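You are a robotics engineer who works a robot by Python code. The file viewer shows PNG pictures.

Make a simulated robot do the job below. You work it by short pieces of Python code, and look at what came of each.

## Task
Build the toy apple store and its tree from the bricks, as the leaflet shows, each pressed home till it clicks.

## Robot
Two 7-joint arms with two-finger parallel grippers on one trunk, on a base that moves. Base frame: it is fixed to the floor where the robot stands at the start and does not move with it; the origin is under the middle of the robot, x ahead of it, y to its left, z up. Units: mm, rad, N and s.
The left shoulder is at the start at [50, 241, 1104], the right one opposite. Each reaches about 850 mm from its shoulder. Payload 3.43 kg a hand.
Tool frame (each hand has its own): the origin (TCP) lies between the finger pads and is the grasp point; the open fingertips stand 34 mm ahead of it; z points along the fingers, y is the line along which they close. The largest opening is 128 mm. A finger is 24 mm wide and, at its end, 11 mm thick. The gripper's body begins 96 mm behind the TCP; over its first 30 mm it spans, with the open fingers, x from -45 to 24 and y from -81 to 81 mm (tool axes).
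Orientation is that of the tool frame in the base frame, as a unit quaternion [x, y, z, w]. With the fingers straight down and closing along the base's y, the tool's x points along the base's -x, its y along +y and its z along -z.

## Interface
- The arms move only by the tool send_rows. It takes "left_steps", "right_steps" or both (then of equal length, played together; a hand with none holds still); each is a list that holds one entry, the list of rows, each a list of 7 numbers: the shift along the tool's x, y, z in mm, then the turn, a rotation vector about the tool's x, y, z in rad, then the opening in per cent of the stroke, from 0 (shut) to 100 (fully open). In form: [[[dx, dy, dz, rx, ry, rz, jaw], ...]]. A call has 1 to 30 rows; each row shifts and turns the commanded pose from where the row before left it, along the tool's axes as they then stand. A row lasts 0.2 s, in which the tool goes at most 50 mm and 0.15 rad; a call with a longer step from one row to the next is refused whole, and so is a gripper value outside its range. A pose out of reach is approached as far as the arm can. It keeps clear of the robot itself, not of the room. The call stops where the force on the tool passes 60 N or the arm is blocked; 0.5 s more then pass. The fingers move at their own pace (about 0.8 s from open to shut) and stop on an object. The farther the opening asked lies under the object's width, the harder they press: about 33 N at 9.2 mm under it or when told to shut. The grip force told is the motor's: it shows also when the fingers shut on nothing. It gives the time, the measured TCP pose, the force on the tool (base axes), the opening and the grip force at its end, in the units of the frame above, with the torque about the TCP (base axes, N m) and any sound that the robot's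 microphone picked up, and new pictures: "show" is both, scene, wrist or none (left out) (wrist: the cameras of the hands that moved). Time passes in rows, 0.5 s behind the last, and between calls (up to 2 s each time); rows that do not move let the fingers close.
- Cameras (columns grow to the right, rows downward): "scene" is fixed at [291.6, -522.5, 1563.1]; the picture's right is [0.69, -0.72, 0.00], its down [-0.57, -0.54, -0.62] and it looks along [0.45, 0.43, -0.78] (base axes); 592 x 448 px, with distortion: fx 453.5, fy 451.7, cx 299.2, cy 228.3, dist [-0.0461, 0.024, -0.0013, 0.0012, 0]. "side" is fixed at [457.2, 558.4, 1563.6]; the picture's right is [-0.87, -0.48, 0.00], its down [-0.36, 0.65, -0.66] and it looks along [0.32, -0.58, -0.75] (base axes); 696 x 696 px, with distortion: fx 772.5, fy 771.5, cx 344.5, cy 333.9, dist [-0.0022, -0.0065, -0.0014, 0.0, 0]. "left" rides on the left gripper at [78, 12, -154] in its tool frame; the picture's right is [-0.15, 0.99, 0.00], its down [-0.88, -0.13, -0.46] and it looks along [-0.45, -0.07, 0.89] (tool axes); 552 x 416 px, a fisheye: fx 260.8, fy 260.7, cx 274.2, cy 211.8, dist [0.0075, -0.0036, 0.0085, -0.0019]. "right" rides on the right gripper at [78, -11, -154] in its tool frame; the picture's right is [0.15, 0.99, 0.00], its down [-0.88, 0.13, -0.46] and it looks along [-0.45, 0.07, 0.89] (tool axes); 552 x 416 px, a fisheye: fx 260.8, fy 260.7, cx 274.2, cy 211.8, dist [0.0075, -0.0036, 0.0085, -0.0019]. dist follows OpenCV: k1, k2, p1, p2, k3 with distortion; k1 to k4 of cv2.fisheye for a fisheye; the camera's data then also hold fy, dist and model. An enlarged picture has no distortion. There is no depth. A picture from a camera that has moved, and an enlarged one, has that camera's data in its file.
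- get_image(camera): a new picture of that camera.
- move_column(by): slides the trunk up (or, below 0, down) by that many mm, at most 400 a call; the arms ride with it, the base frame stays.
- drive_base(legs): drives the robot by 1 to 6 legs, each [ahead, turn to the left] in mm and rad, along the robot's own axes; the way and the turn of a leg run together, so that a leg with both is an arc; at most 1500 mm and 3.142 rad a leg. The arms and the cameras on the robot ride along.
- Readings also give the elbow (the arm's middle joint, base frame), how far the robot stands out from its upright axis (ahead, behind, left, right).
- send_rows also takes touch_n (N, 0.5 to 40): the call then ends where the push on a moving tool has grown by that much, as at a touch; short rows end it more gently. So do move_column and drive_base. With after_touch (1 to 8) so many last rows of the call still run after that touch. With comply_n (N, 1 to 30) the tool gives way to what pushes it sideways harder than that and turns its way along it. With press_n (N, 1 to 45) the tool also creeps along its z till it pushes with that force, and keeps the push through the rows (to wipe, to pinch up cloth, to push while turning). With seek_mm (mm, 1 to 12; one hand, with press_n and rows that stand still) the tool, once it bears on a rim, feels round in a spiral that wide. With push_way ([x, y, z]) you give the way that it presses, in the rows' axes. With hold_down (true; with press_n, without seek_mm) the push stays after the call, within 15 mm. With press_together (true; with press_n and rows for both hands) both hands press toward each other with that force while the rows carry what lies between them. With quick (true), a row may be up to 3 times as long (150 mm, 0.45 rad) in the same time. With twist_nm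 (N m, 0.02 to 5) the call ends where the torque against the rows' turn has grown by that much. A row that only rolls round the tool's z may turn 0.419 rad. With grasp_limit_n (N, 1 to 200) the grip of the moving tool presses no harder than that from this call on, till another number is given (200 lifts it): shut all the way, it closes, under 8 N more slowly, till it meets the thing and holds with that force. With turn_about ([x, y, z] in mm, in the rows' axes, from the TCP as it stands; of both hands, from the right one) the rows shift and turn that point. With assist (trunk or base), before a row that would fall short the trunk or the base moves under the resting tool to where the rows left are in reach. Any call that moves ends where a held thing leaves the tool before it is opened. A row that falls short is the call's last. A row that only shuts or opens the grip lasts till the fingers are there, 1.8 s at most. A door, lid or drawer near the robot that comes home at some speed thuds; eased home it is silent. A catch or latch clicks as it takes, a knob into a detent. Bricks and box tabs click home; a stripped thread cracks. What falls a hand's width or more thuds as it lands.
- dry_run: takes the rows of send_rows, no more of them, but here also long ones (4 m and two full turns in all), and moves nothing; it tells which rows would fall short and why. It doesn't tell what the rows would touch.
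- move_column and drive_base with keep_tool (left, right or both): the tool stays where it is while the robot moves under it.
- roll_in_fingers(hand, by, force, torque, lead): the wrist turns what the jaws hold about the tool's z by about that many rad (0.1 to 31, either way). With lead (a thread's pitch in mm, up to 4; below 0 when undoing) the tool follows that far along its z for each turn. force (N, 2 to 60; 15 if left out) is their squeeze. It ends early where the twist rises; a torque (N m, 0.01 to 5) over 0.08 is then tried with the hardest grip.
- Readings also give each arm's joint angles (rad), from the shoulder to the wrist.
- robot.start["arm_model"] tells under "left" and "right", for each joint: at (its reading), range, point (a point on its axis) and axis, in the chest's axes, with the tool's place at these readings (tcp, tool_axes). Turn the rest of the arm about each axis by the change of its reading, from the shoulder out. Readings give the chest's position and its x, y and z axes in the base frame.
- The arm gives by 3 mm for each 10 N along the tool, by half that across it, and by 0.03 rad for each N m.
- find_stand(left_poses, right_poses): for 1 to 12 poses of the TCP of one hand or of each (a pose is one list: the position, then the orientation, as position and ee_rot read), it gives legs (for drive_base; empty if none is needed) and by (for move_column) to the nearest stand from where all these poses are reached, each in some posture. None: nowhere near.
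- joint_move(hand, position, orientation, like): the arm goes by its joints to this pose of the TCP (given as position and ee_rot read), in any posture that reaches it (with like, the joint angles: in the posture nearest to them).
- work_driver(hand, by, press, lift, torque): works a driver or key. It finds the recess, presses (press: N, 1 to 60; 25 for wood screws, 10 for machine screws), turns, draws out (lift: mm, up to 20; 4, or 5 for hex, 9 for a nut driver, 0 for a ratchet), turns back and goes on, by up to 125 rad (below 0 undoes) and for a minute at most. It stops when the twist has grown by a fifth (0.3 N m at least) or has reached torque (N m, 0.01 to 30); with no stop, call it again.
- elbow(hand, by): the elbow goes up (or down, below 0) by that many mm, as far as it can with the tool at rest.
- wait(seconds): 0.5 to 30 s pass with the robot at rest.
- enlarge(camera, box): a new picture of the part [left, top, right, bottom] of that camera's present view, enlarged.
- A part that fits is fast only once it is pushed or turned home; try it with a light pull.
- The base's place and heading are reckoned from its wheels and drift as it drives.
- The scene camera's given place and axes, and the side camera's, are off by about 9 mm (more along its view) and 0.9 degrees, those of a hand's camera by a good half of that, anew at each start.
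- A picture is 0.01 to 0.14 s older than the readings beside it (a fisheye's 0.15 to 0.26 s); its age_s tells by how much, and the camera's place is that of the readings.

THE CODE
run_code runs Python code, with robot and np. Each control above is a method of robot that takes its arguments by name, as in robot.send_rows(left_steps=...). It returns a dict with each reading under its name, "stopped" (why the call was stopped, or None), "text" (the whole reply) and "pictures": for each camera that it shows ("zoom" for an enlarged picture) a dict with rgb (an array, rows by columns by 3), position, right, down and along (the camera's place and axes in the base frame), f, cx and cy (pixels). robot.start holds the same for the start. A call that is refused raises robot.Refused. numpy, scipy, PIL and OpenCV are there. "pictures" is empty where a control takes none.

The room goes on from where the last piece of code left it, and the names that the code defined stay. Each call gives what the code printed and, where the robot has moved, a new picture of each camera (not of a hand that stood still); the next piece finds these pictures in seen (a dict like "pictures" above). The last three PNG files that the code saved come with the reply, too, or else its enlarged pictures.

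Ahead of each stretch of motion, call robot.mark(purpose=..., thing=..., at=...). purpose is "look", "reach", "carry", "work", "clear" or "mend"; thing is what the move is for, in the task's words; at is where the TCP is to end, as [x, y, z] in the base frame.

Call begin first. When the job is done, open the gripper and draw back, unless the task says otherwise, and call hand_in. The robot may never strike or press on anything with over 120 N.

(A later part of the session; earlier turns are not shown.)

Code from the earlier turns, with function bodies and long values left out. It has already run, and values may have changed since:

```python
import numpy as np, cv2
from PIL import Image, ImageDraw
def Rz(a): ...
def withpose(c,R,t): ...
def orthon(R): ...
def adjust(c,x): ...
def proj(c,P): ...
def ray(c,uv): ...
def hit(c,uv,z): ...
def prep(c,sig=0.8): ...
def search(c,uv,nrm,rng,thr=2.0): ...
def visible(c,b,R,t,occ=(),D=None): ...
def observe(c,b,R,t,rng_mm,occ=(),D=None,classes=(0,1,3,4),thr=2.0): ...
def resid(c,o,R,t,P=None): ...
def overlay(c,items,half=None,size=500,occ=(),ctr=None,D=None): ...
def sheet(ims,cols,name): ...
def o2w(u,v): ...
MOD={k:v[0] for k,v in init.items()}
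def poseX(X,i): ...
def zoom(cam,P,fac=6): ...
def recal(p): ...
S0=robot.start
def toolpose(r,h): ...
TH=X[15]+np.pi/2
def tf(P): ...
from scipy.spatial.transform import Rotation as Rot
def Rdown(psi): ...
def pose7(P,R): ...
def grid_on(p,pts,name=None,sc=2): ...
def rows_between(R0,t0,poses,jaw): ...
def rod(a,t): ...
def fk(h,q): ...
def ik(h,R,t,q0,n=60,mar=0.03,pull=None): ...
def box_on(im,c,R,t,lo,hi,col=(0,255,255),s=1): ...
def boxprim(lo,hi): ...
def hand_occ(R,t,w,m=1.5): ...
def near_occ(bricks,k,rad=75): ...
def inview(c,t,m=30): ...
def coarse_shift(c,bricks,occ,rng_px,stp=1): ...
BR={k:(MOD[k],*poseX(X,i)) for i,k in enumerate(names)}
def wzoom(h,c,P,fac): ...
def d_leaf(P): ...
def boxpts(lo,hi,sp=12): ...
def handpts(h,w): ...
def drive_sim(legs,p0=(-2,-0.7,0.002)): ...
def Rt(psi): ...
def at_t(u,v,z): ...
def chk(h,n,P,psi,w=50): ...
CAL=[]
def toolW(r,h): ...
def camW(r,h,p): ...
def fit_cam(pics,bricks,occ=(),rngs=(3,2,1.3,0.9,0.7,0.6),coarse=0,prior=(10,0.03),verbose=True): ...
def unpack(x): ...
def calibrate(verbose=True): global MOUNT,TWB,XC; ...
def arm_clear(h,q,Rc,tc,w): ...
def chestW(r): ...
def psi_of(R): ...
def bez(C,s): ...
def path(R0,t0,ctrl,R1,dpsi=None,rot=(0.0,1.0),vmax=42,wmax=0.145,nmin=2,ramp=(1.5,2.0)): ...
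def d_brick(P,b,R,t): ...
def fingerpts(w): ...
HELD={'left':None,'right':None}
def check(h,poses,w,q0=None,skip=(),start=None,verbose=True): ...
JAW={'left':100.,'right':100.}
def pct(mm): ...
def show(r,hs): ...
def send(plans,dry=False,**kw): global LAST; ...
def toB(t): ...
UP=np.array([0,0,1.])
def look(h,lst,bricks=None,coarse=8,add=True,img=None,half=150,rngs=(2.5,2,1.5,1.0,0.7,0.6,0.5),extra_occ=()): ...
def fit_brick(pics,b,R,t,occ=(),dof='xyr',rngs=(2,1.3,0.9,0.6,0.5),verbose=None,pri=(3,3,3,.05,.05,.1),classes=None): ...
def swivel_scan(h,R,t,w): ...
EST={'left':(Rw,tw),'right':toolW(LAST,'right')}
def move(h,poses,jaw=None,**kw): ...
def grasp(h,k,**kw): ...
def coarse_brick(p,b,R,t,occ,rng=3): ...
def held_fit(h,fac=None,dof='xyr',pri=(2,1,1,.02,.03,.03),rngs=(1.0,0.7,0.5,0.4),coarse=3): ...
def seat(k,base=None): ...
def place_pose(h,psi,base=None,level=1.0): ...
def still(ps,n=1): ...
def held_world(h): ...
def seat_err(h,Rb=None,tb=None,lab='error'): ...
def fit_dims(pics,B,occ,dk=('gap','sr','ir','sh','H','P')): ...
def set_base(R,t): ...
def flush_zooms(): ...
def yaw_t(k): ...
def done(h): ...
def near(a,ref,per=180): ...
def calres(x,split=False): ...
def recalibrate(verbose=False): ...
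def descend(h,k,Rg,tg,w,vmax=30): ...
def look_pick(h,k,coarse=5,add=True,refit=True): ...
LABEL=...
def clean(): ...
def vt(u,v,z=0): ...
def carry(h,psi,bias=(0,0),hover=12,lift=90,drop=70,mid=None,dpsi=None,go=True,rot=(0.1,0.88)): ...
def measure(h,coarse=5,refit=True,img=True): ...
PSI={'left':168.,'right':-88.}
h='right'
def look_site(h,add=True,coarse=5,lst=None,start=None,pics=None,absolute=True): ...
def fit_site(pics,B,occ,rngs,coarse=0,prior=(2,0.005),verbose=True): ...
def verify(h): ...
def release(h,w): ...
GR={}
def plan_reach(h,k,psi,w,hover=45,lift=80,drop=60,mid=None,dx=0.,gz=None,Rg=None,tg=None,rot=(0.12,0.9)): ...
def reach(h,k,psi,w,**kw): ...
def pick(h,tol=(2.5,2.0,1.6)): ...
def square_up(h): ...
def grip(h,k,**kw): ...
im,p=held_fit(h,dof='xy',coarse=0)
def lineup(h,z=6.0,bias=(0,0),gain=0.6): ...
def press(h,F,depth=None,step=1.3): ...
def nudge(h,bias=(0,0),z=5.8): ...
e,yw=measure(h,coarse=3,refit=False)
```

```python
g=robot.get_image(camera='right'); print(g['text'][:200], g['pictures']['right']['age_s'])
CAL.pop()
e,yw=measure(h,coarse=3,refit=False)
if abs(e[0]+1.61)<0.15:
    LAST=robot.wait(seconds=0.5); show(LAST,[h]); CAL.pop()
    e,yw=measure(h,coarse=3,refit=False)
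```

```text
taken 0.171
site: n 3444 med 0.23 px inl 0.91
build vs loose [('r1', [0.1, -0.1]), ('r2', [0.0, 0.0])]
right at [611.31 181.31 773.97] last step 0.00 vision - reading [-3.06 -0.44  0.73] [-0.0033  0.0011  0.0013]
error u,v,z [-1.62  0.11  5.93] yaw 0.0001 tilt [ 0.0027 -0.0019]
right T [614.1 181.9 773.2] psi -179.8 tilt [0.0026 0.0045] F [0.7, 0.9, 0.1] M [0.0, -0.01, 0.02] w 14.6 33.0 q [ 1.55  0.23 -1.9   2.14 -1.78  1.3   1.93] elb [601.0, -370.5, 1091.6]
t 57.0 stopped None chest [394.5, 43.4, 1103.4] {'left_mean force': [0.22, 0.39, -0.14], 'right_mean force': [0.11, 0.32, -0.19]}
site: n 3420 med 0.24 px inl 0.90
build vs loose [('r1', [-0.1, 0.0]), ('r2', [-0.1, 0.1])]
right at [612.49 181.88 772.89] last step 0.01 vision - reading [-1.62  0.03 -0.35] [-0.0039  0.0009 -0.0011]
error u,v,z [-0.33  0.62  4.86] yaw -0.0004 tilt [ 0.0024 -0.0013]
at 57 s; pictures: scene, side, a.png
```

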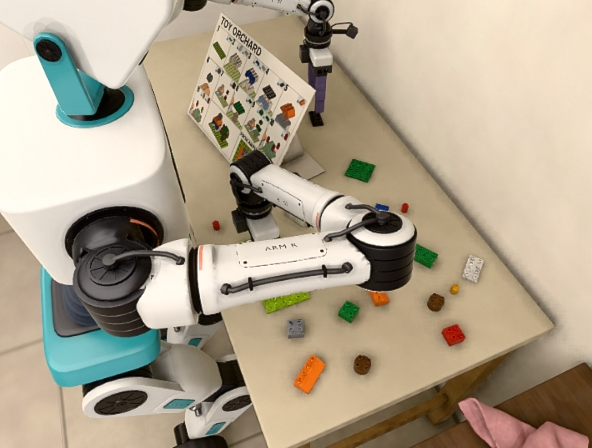

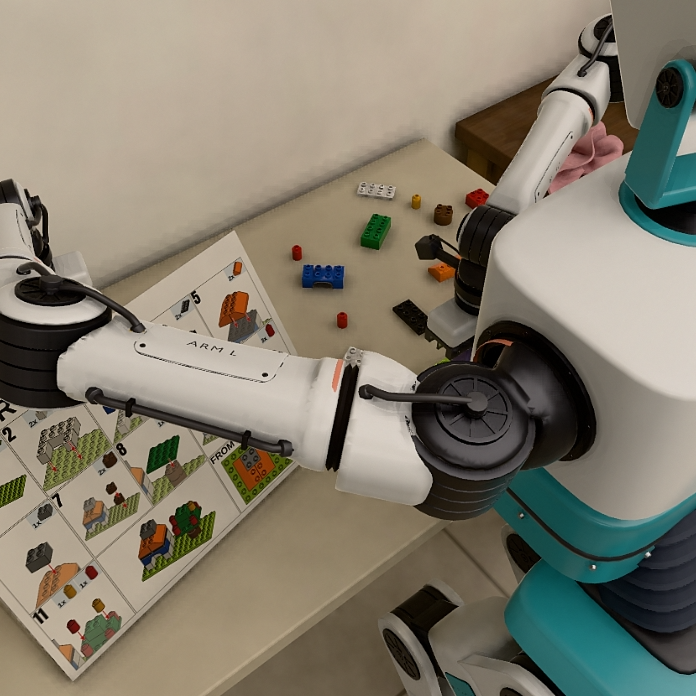

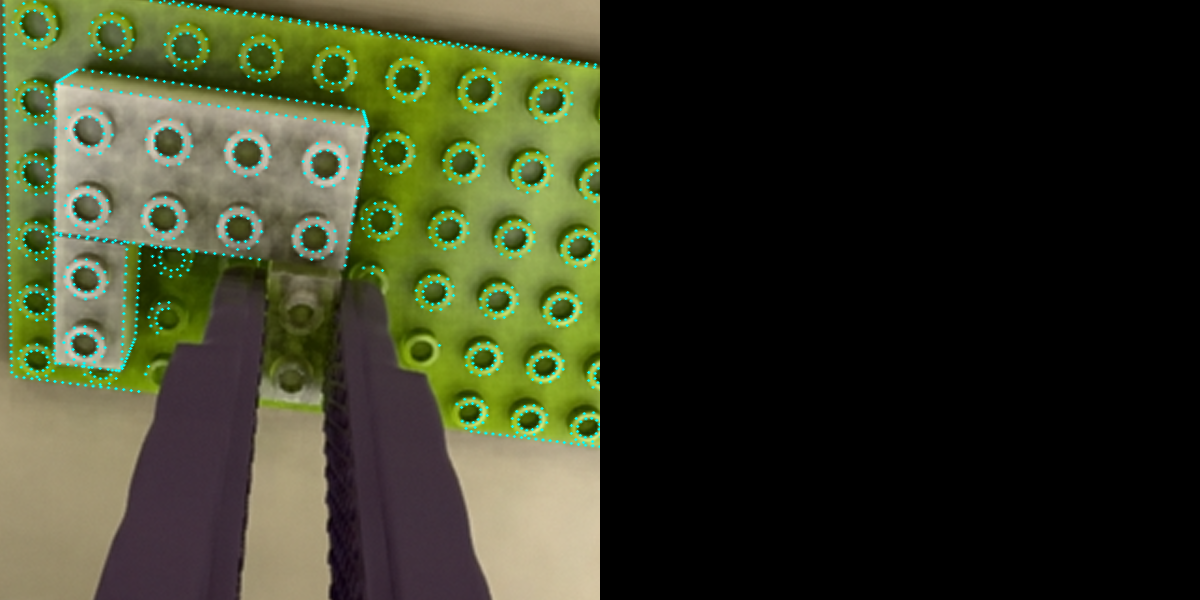

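```python
def settle():
    global LAST
    LAST=robot.wait(seconds=0.5)
    if LAST.get('heard'): print('heard while waiting:',LAST['heard'])
def still(ps,n=1): return list(ps)
_move=move
def move(h,poses,jaw=None,wait=True,**kw):
    r=_move(h,poses,jaw,**kw)
    if wait: settle()
    return r
def grip(h,k,**kw):
    R,t=EST[h]; r=move(h,[(R,t)],0.,wait=False,**kw)
    HELD[h]=(k,R.T@BR[k][1],R.T@(BR[k][2]-t))
    PP,occ=look_pick(h,k,coarse=0,refit=False); R,t=EST[h]
    HELD[h]=(k,R.T@BR[k][1],R.T@(BR[k][2]-t)); square_up(h); return r
def release(h,w):
    k=HELD[h][0]; robot.mark(purpose='clear',thing=LABEL[k],at=toB(EST[h][1]))
    r=move(h,[EST[h]],pct(w),wait=False); assert r[h+'_grip_width']>w-2.5; done(h); return r
def reach(h,k,psi,w,**kw):
    ps,jaws,c=plan_reach(h,k,psi,w,**kw); ok=send({h:(ps,jaws,EST[h])},dry=True)
    assert ok and c['arm']>18 and c['hand']>20 and c['fing']>0.8
    robot.mark(purpose='reach',thing=LABEL[k],at=toB(GR[h][2]))
    r=move(h,ps,jaws); PSI[h]=psi; return r
def press(h,F,depth=None,step=1.3):
    k,Rh,th=HELD[h]; R0,t0=EST[h]; tp=seat(k)[1]-R0@th
    depth=depth or (t0[2]-tp[2])+F*0.4+3
    n=min(30,int(np.ceil(depth/step)))
    ps=[(R0,t0+(tp-t0)*[1,1,0]-UP*depth*(i-0.6)/n) for i in range(1,n+1)]
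    robot.mark(purpose='work',thing=LABEL[k],at=toB(tp))
    r=move(h,ps,touch_n=F,wait=False); print('HEARD',r.get('heard')); return r
def show(r,hs):
    for h in hs:
        R,t=toolW(r,h); print(h,'T',(Rz(TH).T@t).round(1),'psi %.1f'%((psi_of(R)+180)%360-180),'F',r[h+'_ft_force'],'M',r[h+'_wrist_torque'],'w',r[h+'_grip_width'],r[h+'_grip_force'],'q',np.round(r[h+'_joint angles'],2),'t',r['t'],(r['stopped'] or '')[:75],r.get('heard',''))
    ex={k:v for k,v in r.items() if k not in S0 and 'joints allow' not in k and 'mean force' not in k and 'stopped in' not in k and k!='heard'}
    if ex: print(ex)
r=press(h,16)
dz=verify(h)
```

```text
right T [613.7 180.3 769. ] psi -179.8 F [0.0, 0.2, 0.7] M [0.0, -0.04, -0.01] w 14.6 33.8 q [ 1.54  0.23 -1.91  2.14 -1.79  1.29  1.93] t 59.8 stopped in row 11 (right hand): the force on the tool changed by as much as click
HEARD click
site: n 3382 med 0.24 px inl 0.89
build vs loose [('r1', [0.9, -0.7]), ('r2', [0.7, -0.1])]
right at [613.46 180.64 768.09] last step 0.01 vision - reading [-0.24  0.37 -0.94] [-0.0034  0.0018 -0.0006]
by the hand: u,v,z [-0.11 -0.19  0.06] yaw 0.0001 tilt [ 0.0014 -0.0021]
from the seat, free n 105 med 0.081 inl 0.89 shift(T) [-0.06 -0.29  0.17] [0. 0. 0.]
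height only n 88 med 0.119 inl 0.85 shift(T) [0.   0.   0.31] [0. 0. 0.]
at 60 s; pictures: scene, right, side, a.png
```

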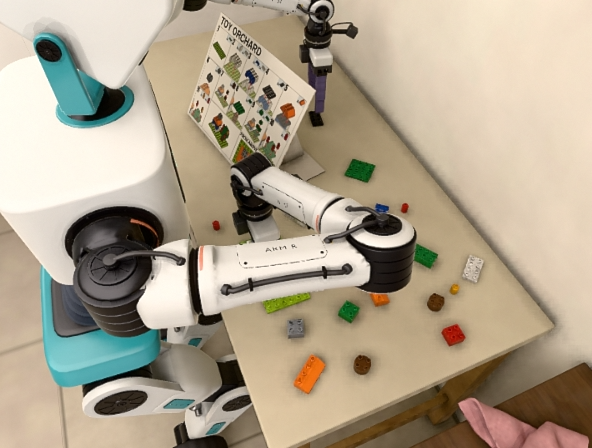

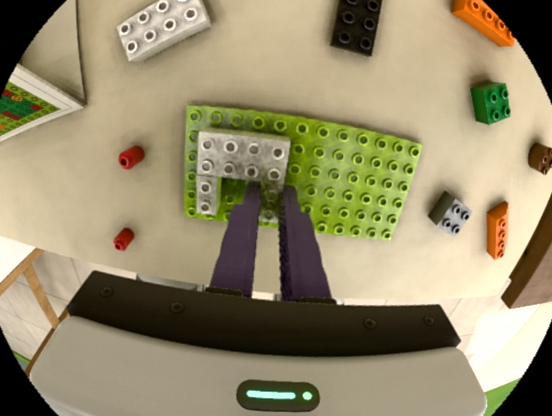

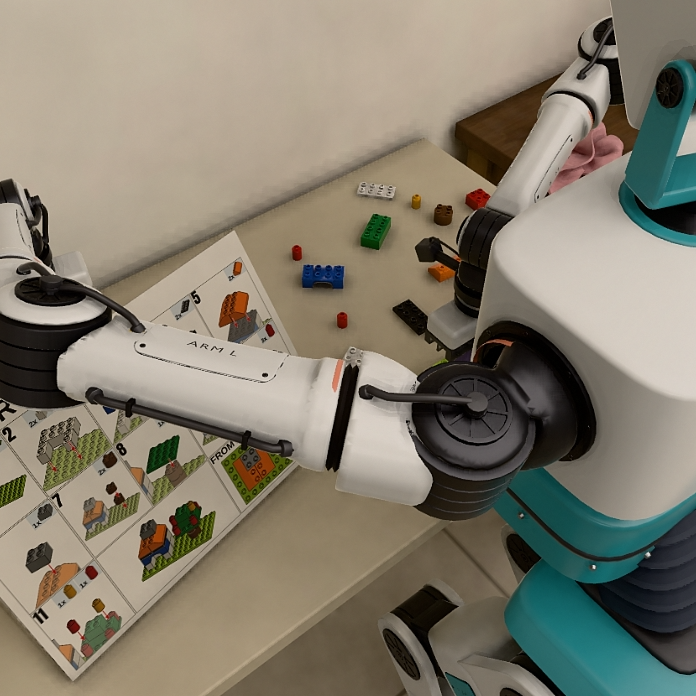

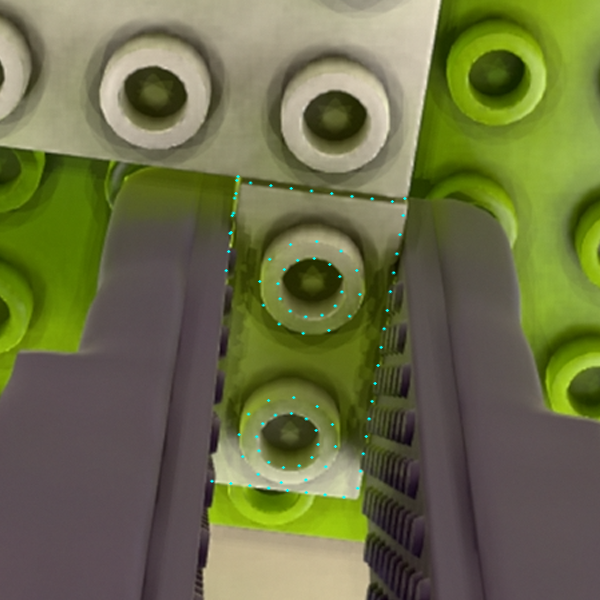

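```python
release(h,25)
recalibrate()
k='w24a'; psi=near(yaw_t(k)+90,-152)
c=check(h,[(Rt(psi),BR[k][2]+UP*z) for z in (120,80,42)],76,start=(Rt(psi),BR[k][2]+UP*125))
assert c['hand']>30
r=reach(h,k,psi,76,lift=70,drop=30)
r=pick(h)
```

```text
right T [613.7 180.3 769.1] psi -179.8 F [-0.4, -0.6, -0.7] M [0.0, -0.02, -0.05] w 25.5 0.1 q [ 1.54  0.23 -1.91  2.14 -1.79  1.29  1.93] t 60.8  
right rows 3 ik err 0.0 leaflet: hand 26 arm 66 fingers (6.2, 'w24a', 2) held (999, '') end q [ 1.51 -0.06 -1.85  1.45 -1.6   1.29  1.02] elbow z 1082
Traceback (most recent call last):
  File "code56", line 6, in <module>
    assert c['hand']>30
           ^^^^^^^^^^^^
AssertionError
at 61 s; pictures: scene, right, side
```

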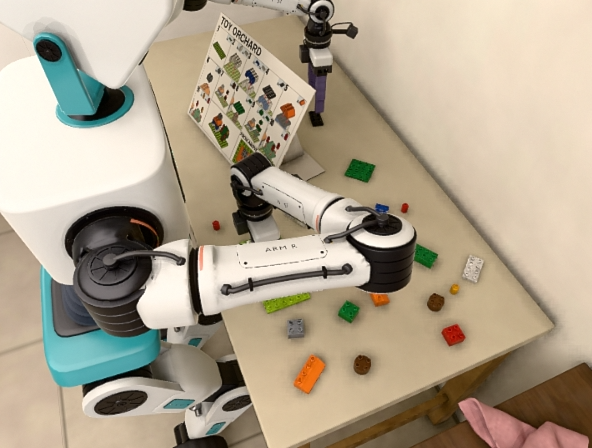

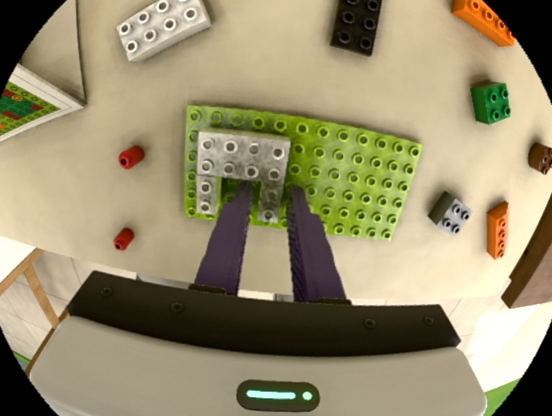

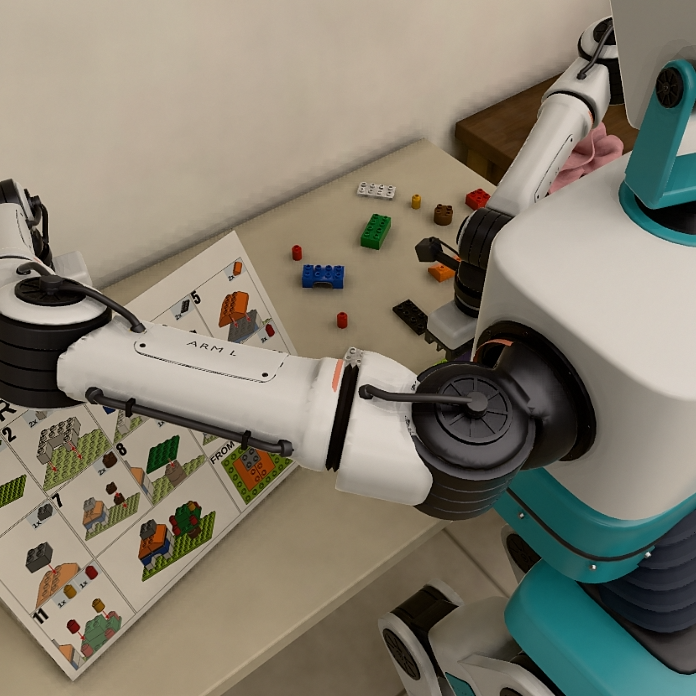

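```python
r=reach(h,k,psi,76,lift=70,drop=30)
r=pick(h)
```

```text
right rows 8 ik err 0.0 leaflet: hand 26 arm 82 fingers (4.2, 'w24b', 0) held (999, '') end q [ 1.58 -0.03 -1.78  1.49 -1.55  1.36  1.02] elbow z 1104
dry: every row is in reach
right T [739.4 277.5 808.7] psi -152.3 F [0.5, 0.1, -0.5] M [-0.01, 0.02, -0.03] w 76.0 0.0 q [ 1.57 -0.03 -1.77  1.49 -1.55  1.38  1.02] t 62.9  
coarse [0.8 0. ] 1.45
fit_cam n 3516 med px 0.33 inl 0.81 dx [-0.75  0.5  -0.49] [-0.0002 -0.0017  0.0018]
right vision - reading [-0.55  0.12 -0.63] [ 0.0005 -0.0016  0.0018]
w24a n 340 med 0.053 inl 0.98 shift(T) [ 0.02 -0.04  0.  ] [0. 0. 0.]
right at [738.86 277.34 808.17] w24a in tool [ 0.59  0.1  87.  ] ['bk1', 'r3', 'arch', 'r2']
right rows 5 ik err 0.0 leaflet: hand 26 arm 67 fingers (6.2, 'w24a', 2) held (999, '') end q [ 1.5  -0.05 -1.83  1.45 -1.62  1.31  1.02] elbow z 1077
right T [741.7 277.2 761.5] psi -152.3 F [-0.5, -0.9, 0.1] M [0.01, 0.01, -0.02] w 76.0 0.0 q [ 1.49 -0.05 -1.83  1.44 -1.62  1.31  1.01] t 64.6  
coarse [ 0.7 -1.3] 1.47
fit_cam n 2528 med px 0.32 inl 0.81 dx [-1.17  0.51  0.85] [ 0.0001 -0.0011  0.0012]
right vision - reading [-1.07 -0.    0.76] [ 0.0005 -0.0009  0.0012]
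right at [740.71 276.97 762.35] w24a in tool [-0.88 -1.01 41.19] ['bk1', 'r3', 'arch', 'r2']
to go in tool axes [-0.94 -0.96 -0.81]
right T [741.8 277.  761.6] psi -152.3 F [-0.2, 0.8, -0.6] M [0.02, -0.01, -0.01] w 62.2 32.8 q [ 1.49 -0.05 -1.83  1.44 -1.62  1.31  1.01] t 66.7  
fit_cam n 1802 med px 0.39 inl 0.78 dx [-1.53  0.64  0.92] [-0.0018 -0.0025  0.0015]
right vision - reading [-1.13 -0.22  0.74] [-0.0006 -0.003   0.0015]
right at [740.65 276.74 762.33] w24a in tool [-0.79 -1.18 41.17] ['bk1', 'r3', 'arch', 'r2']
held n 334 med 0.048 inl 0.95 shift(T) [0.14 0.   0.  ] [0.     0.     0.0017]
  (6 dof) n 333 med 0.047 inl 0.97 shift(T) [-0.15 -0.08 -0.35] [ 0.003  -0.0001 -0.0011]
in tool [-0.9  -0.1  41.17] z axis [-1.e-04  0.e+00 -1.e+00] yaw 89.90
at 67 s; pictures: scene, right, side, a.png
```

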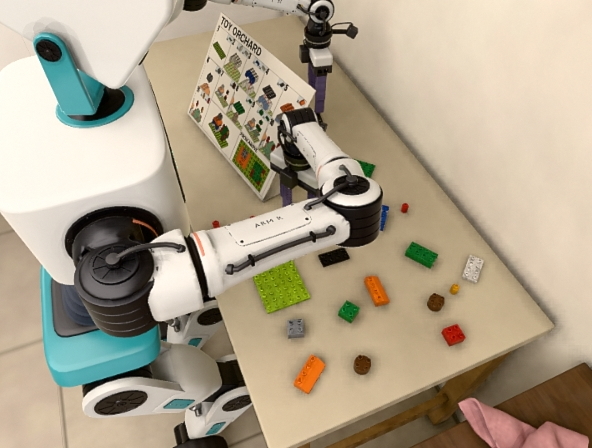

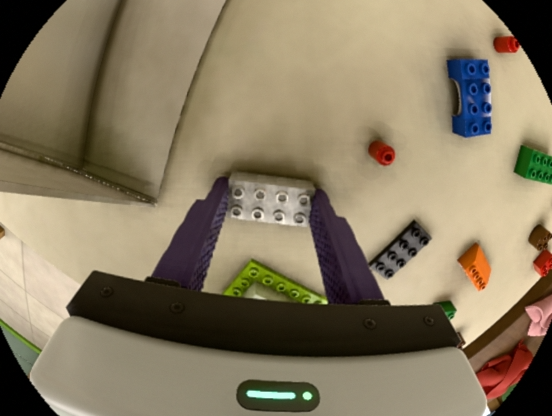

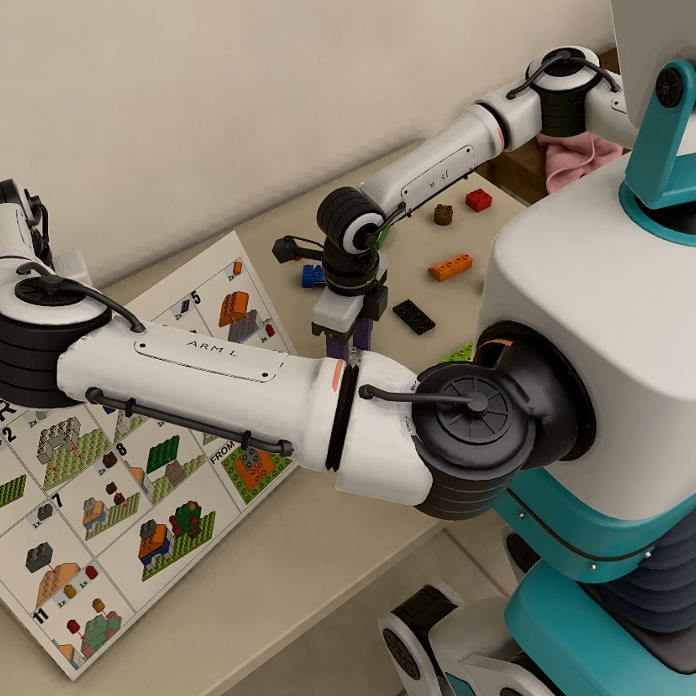

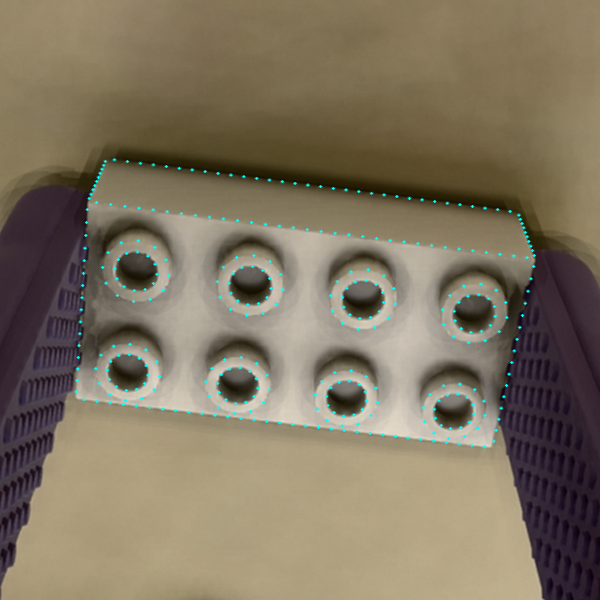

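```python
def place(h,F,bias=(0,0),tol=1.0,first=True):
    e,yw=measure(h,refit=first)
    for it in range(3):
        if np.hypot(*e[:2])<tol and abs(yw)<0.015 and e[2]>3.5: break
        lineup(h,z=6.3,bias=bias); e,yw=measure(h,coarse=3,refit=False)
    assert np.hypot(*e[:2])<tol+0.1 and abs(yw)<0.015
    r=press(h,F); dz=verify(h); return r.get('heard'),dz
r=carry(h,-180,hover=9,lift=75,drop=40)
print(place(h,30))
```

```text
right rows 8 ik err 0.0 leaflet: hand 27 arm 70 fingers (12.4, 'w24b', 7) held (4.9, 'w24b', 7) end q [ 1.59  0.18 -1.83  2.01 -1.67  1.33  1.82] elbow z 1105
dry: every row is in reach
right T [646.  204.8 796.8] psi -179.8 F [-0.2, 0.7, -0.1] M [0.03, -0.01, 0.03] w 62.2 33.0 q [ 1.59  0.18 -1.84  2.01 -1.67  1.32  1.82] t 68.7  
site: n 2108 med 0.25 px inl 0.90
build vs loose [('bk1', [-0.1, 0.1]), ('r2', [-0.3, 0.0])]
right at [645.81 204.96 796.48] last step 0.02 vision - reading [-0.07 -0.03 -0.36] [0.0007 0.0018 0.0113]
held n 329 med 0.072 inl 0.97 shift(T) [-0.01  0.01  0.  ] [ 0.      0.     -0.0006]
  (6 dof) n 328 med 0.065 inl 0.97 shift(T) [-0.1  -0.01 -0.27] [ 0.0018 -0.0037 -0.0005]
in tool [-0.9  -0.11 41.17] z axis [-1.e-04  0.e+00 -1.e+00] yaw 89.93
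error u,v,z [-0.55  0.06  8.55] yaw 0.0047 tilt [ 0.0005 -0.0015]
right T [645.9 206.1 791.9] psi 179.9 F [-0.2, -0.2, 0.4] M [0.05, 0.04, 0.03] w 62.2 33.0 q [ 1.58  0.18 -1.84  2.   -1.68  1.32  1.82] t 72.9 stopped in row 16 (right hand): the force on the tool changed by as much as 
HEARD None
site: n 2020 med 0.25 px inl 0.91
build vs loose [('bk1', [0.0, 0.1]), ('r2', [-0.1, 0.1])]
right at [646.82 205.92 792.18] last step 0.01 vision - reading [ 0.96 -0.15  0.25] [-0.0034 -0.0009  0.0022]
by the hand: u,v,z [0.54 0.74 4.25] yaw -0.0024 tilt [-0.0003  0.003 ]
from the seat, free n 208 med 0.120 inl 0.79 shift(T) [1.09 0.32 2.51] [ 0.009   0.0244 -0.0037]
height only n 182 med 0.170 inl 0.72 shift(T) [0.   0.   0.13] [0. 0. 0.]
(None, np.float64(0.13290638245121045))
at 73 s; pictures: scene, right, side, a.png
```

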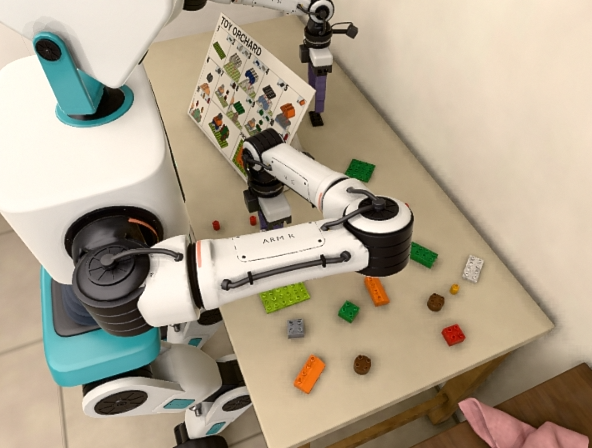

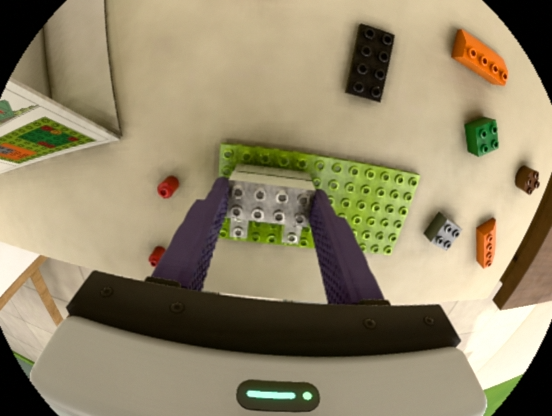

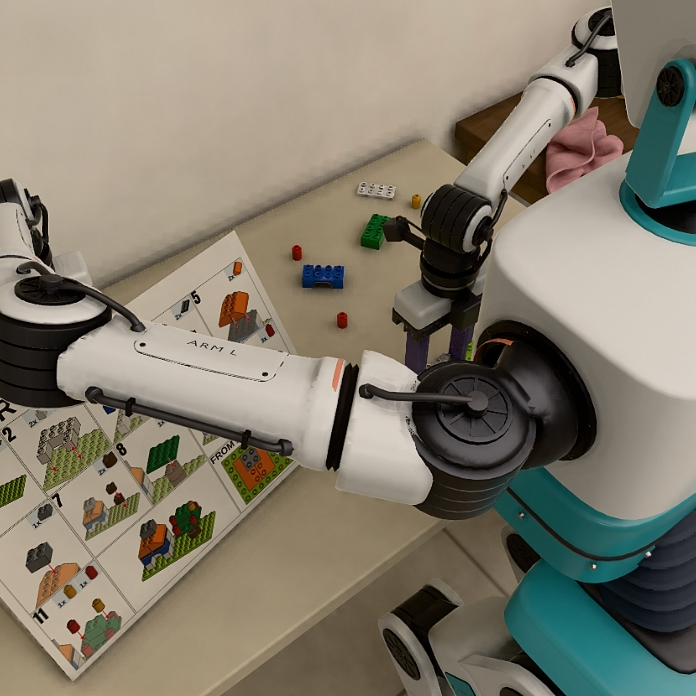

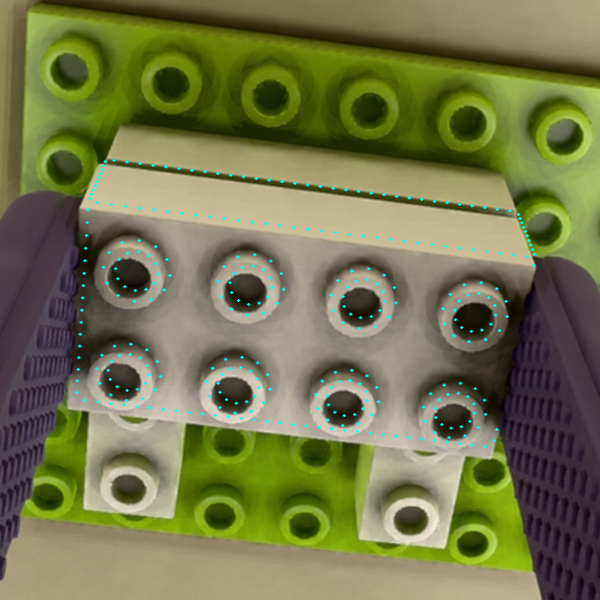

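```python
def seek(h,F,mm=2.0,**kw):
    global LAST
    k=HELD[h][0]; robot.mark(purpose='work',thing=LABEL[k],at=toB(seat(k)[1]-EST[h][0]@HELD[h][2]))
    r=robot.send_rows(**{h+'_steps':[[[0,0,0,0,0,0,JAW[h]]]]},press_n=F,seek_mm=mm,**kw); LAST=r; EST[h]=toolW(r,h); show(r,[h]); print(r['stopped']); print('HEARD',r.get('heard')); return r
r=seek(h,30)
dz=verify(h)
```

```text
right T [644.4 206.4 789.9] psi -179.7 F [-1.3, -1.7, 7.9] M [-0.06, 0.09, 0.07] w 62.2 32.6 q [ 1.56  0.18 -1.83  2.   -1.7   1.34  1.82] t 89.8  
{'the right tool went since the first touch': [-0.8, 2.7, -0.6]}
None
HEARD None
site: n 2030 med 0.25 px inl 0.90
build vs loose [('bk1', [-1.6, 2.9]), ('r2', [-2.4, 2.4])]
right at [644.17 207.74 790.69] last step 0.01 vision - reading [-0.23  1.31  0.75] [-0.0014 -0.0035 -0.0025]
by the hand: u,v,z [0.05 0.08 2.75] yaw 0.0011 tilt [-0.0044 -0.0013]
from the seat, free n 247 med 0.141 inl 0.72 shift(T) [0.22 0.08 0.52] [-0.0061  0.0108  0.0011]
height only n 223 med 0.127 inl 0.82 shift(T) [ 0.    0.   -0.03] [0. 0. 0.]
at 90 s; pictures: scene, side, a.png
```

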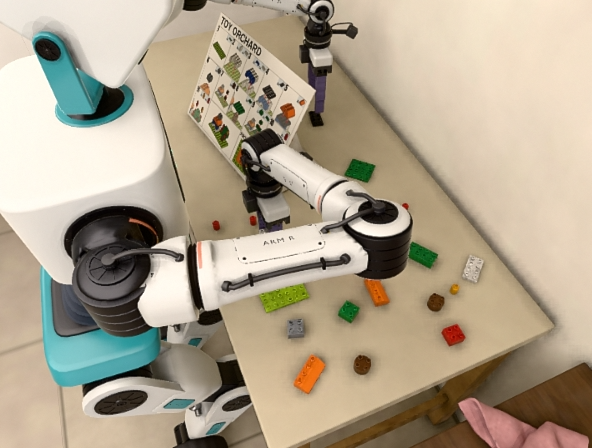

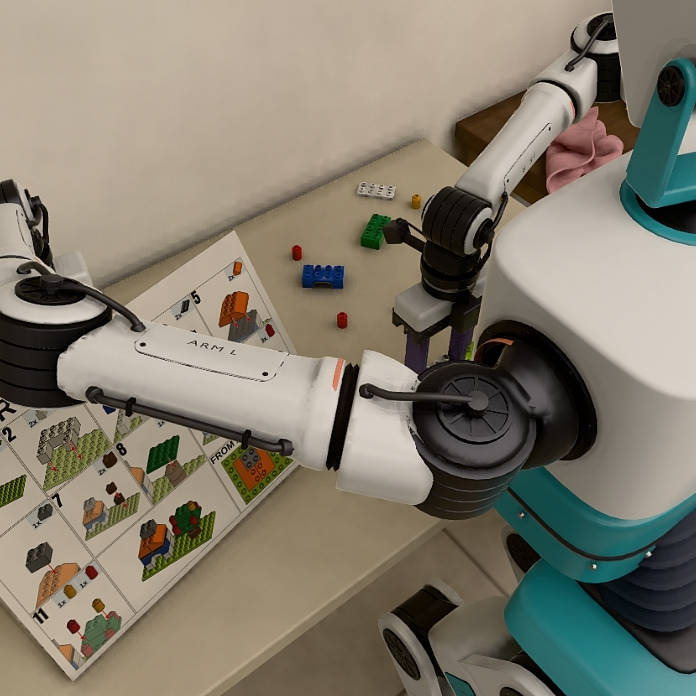

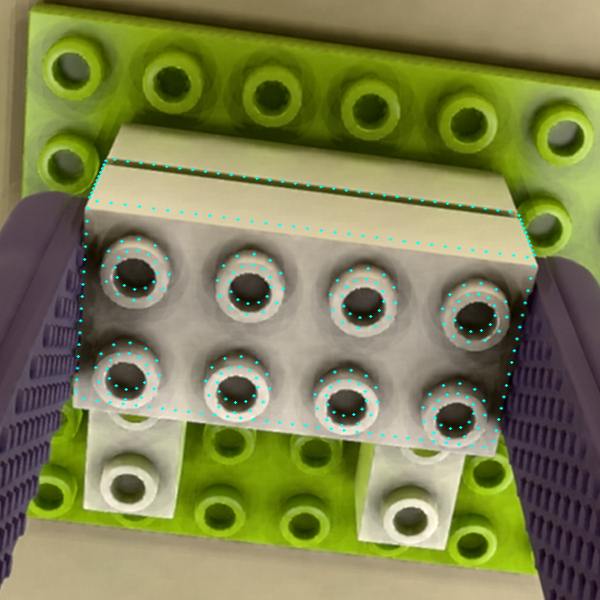

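```python
r=press(h,26)
dz=verify(h)
```

```text
right T [645.  208.  788.1] psi 180.0 F [0.2, -0.7, 0.2] M [-0.07, -0.02, 0.0] w 62.2 33.1 q [ 1.55  0.18 -1.83  2.   -1.71  1.34  1.83] t 93.0 stopped in row 13 (right hand): the force on the tool changed by as much as click
HEARD click
site: n 2027 med 0.25 px inl 0.91
build vs loose [('bk1', [0.4, 0.6]), ('r2', [0.5, 0.7])]
right at [644.79 208.26 787.87] last step 0.01 vision - reading [-0.24  0.26 -0.27] [-0.0015  0.0017  0.0021]
by the hand: u,v,z [ 0.18 -0.01 -0.07] yaw -0.0002 tilt [-0.0031 -0.002 ]
from the seat, free n 334 med 0.052 inl 0.96 shift(T) [-0.04 -0.06 -0.02] [ 0.0032  0.0038 -0.0003]
height only n 323 med 0.065 inl 0.95 shift(T) [0.   0.   0.03] [0. 0. 0.]
at 93 s; pictures: scene, right, side, a.png
```

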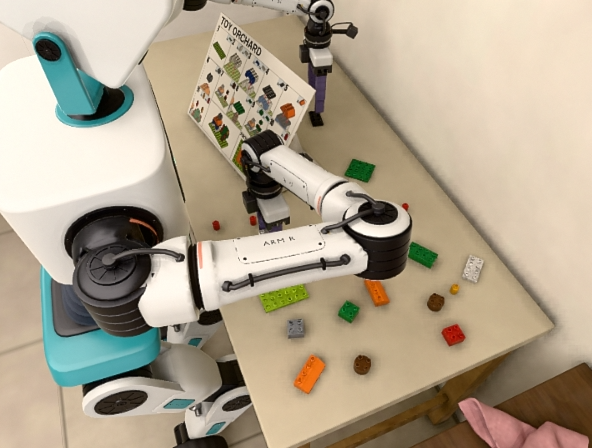

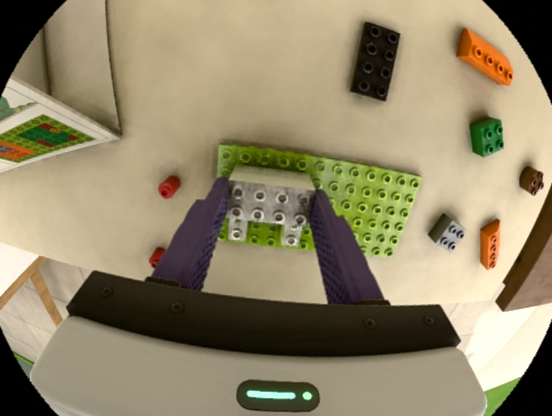

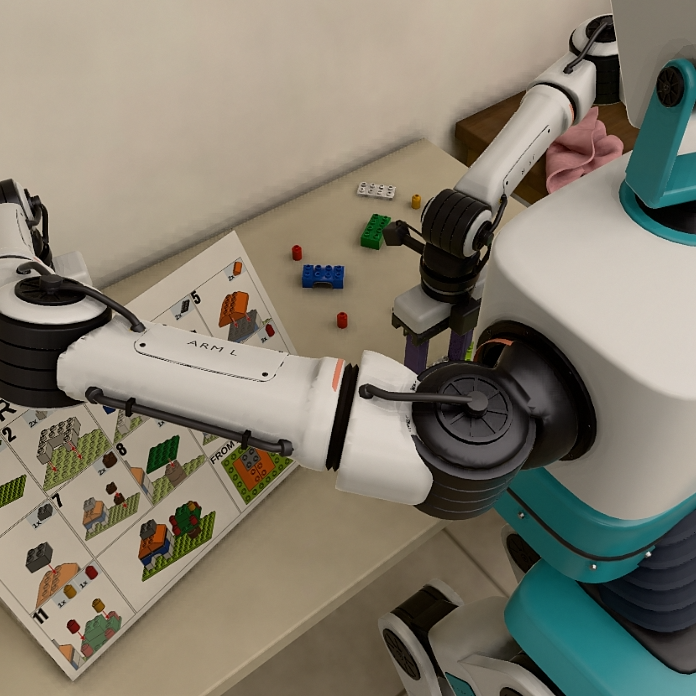

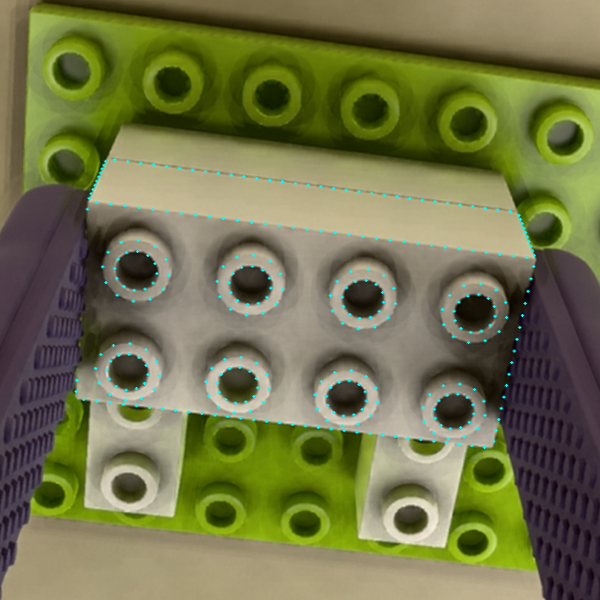

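```python
release(h,74)
k='arch'; psi=near(yaw_t(k)+90,-220)
r=reach(h,k,psi,76,lift=60,drop=40)
r=pick(h)
```

```text
right T [645.1 207.9 788.5] psi 180.0 F [0.4, -0.5, -0.2] M [0.02, 0.01, -0.04] w 74.5 0.0 q [ 1.55  0.18 -1.83  2.   -1.71  1.34  1.83] t 93.8  
right rows 11 ik err 0.0 leaflet: hand 100 arm 141 fingers (5.0, 'w24a', 0) held (999, '') end q [ 1.52 -0.05 -1.73  0.8  -1.5   1.42  1.54] elbow z 1087
dry: every row is in reach
right T [917.  197.7 807.8] psi 139.9 F [-0.2, 0.6, -0.5] M [0.02, 0.01, -0.03] w 74.5 0.0 q [ 1.51 -0.06 -1.72  0.77 -1.52  1.43  1.52] t 96.5  
coarse [-0.8 -1.5] 1.48
fit_cam n 2600 med px 0.28 inl 0.86 dx [-1.73  1.26 -0.01] [-0.0017 -0.0021  0.0003]
right vision - reading [-1.69  0.33 -0.23] [-0.0007 -0.0026  0.0003]
arch n 298 med 0.044 inl 0.93 shift(T) [-0.01  0.03  0.  ] [ 0.      0.     -0.0006]
right at [915.33 197.84 807.61] arch in tool [-1.16  0.74 86.45] ['g24', 'bk1', 'r4', 'g44']
right rows 5 ik err 0.0 leaflet: hand 149 arm 149 fingers (5.2, 'arch', 2) held (999, '') end q [ 1.43 -0.08 -1.74  0.73 -1.54  1.36  1.51] elbow z 1061
right T [912.8 197.  762.5] psi 139.6 F [-0.6, 0.0, -0.1] M [-0.01, -0.02, 0.0] w 74.5 0.1 q [ 1.43 -0.08 -1.74  0.74 -1.54  1.36  1.51] t 98.4  
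coarse [ 0.  -0.6] 1.36
fit_cam n 2969 med px 0.30 inl 0.82 dx [-0.09  0.85  0.04] [-0.0016  0.0001  0.0001]
right vision - reading [-0.35  0.51 -0.06] [-0.0015 -0.0005  0.0001]
right at [912.7  197.32 762.78] arch in tool [ 1.05 -1.13 41.61] ['g24', 'r4', 'g44', 'or1']
to go in tool axes [ 0.85 -1.14 -0.38]
right T [913.1 196.7 762.8] psi 139.6 F [0.5, 0.3, -0.8] M [-0.03, 0.03, -0.01] w 62.6 33.3 q [ 1.43 -0.07 -1.74  0.74 -1.54  1.36  1.51] t 100.0  
fit_cam n 2515 med px 0.32 inl 0.83 dx [-0.05  0.85  0.21] [-0.002  -0.     -0.0001]
right vision - reading [-0.26  0.48  0.07] [-0.0018 -0.0008 -0.0001]
right at [912.84 197.21 762.91] arch in tool [ 0.85 -1.13 41.75] ['g24', 'r4', 'g44', 'or1']
held n 296 med 0.070 inl 0.90 shift(T) [0.15 0.02 0.  ] [0.     0.     0.0019]
  (6 dof) n 296 med 0.066 inl 0.91 shift(T) [-0.05  0.04 -0.07] [0.0036 0.0048 0.0002]
in tool [ 0.75 -0.08 41.75] z axis [-0.0045 -0.     -1.    ] yaw 89.89
at 100 s; pictures: scene, right, side, a.png
```

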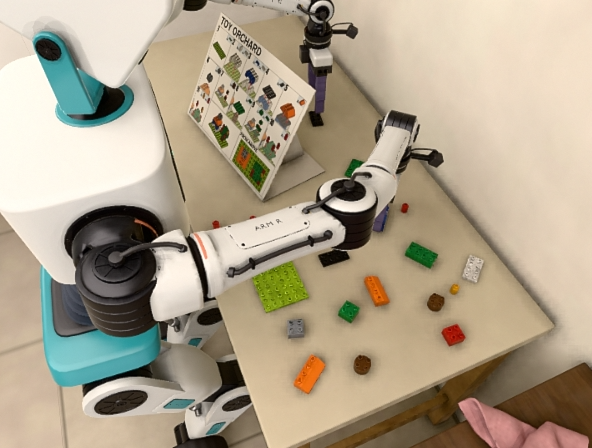

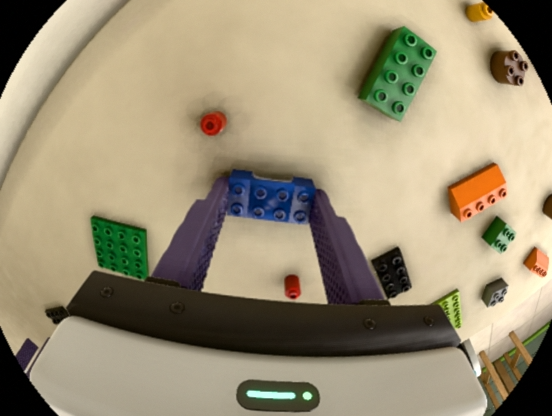

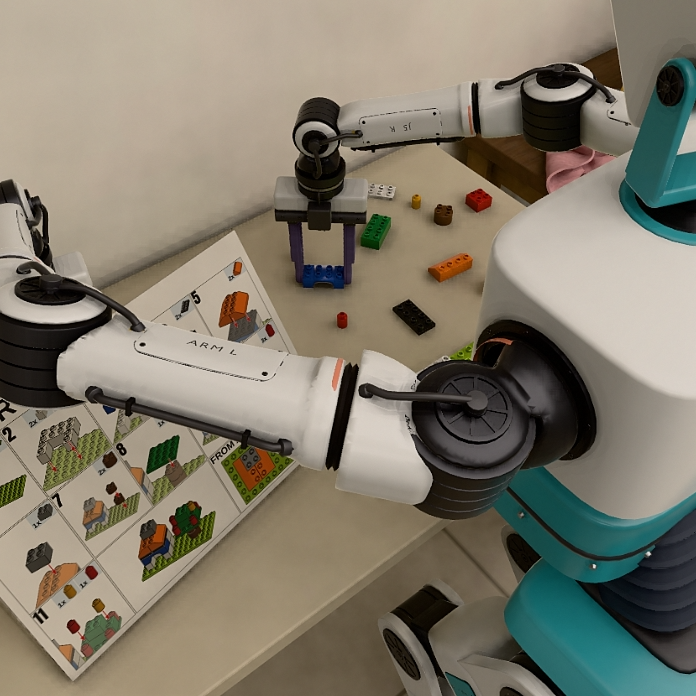

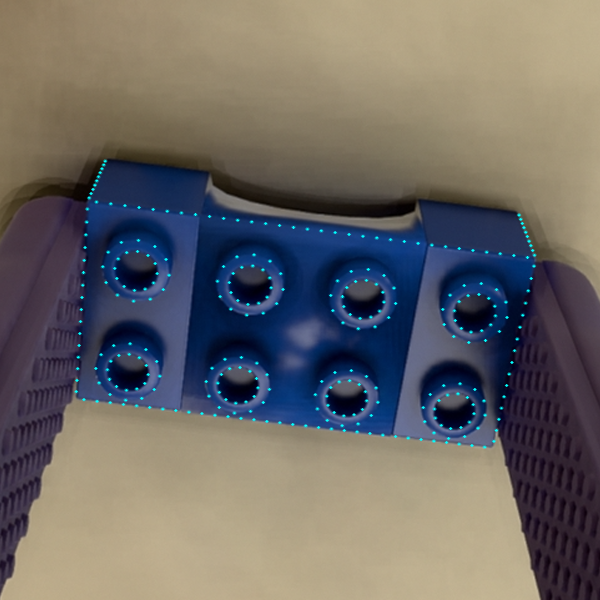

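```python
r=carry(h,-180,bias=(-6,0),hover=11,lift=70,drop=90)
e,yw=measure(h)
r=lineup(h,z=5.8,bias=(-0.2,0))
e,yw=measure(h,coarse=3,refit=False)
```

```text
right rows 13 ik err 0.0 leaflet: hand 109 arm 142 fingers (10.9, 'w24a', 12) held (6.5, 'w24a', 11) end q [ 1.56  0.15 -1.81  2.11 -1.71  1.37  1.96] elbow z 1098
dry: every row is in reach
right T [604.1 207.2 799.9] psi -179.9 F [0.4, -0.1, 0.0] M [-0.05, 0.0, 0.01] w 62.6 33.4 q [ 1.58  0.14 -1.83  2.11 -1.7   1.35  1.97] t 103.1  
site: n 2920 med 0.24 px inl 0.91
build vs loose [('r1', [0.1, -0.1]), ('r2', [-0.2, -0.3])]
right at [604.76 208.31 798.88] last step 0.02 vision - reading [ 0.62  1.08 -1.08] [-0.0018 -0.0001  0.0016]
held n 295 med 0.074 inl 0.93 shift(T) [0.09 0.03 0.  ] [0.     0.     0.0009]
  (6 dof) n 295 med 0.073 inl 0.92 shift(T) [-0.05 -0.01 -0.16] [ 0.0005 -0.0032  0.    ]
in tool [ 0.84 -0.11 41.75] z axis [-0.0045  0.     -1.    ] yaw 89.84
error u,v,z [-6.28  0.11 10.37] yaw 0.0029 tilt [-0.0023  0.0038]
right T [610.4 208.4 794.9] psi -179.9 F [0.4, 0.2, 0.8] M [0.03, -0.02, 0.0] w 62.6 33.2 q [ 1.57  0.14 -1.84  2.09 -1.7   1.34  1.95] t 104.4  
site: n 2741 med 0.26 px inl 0.90
build vs loose [('r1', [0.2, -0.0]), ('r2', [-0.1, -0.1])]
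right at [610.48 208.5  794.41] last step 0.03 vision - reading [-0.3   0.26 -0.45] [-0.0053 -0.0082  0.0044]
error u,v,z [-0.66  0.38  5.9 ] yaw 0.0037 tilt [-0.0013  0.003 ]
at 105 s; pictures: scene, right, side, a.png
```

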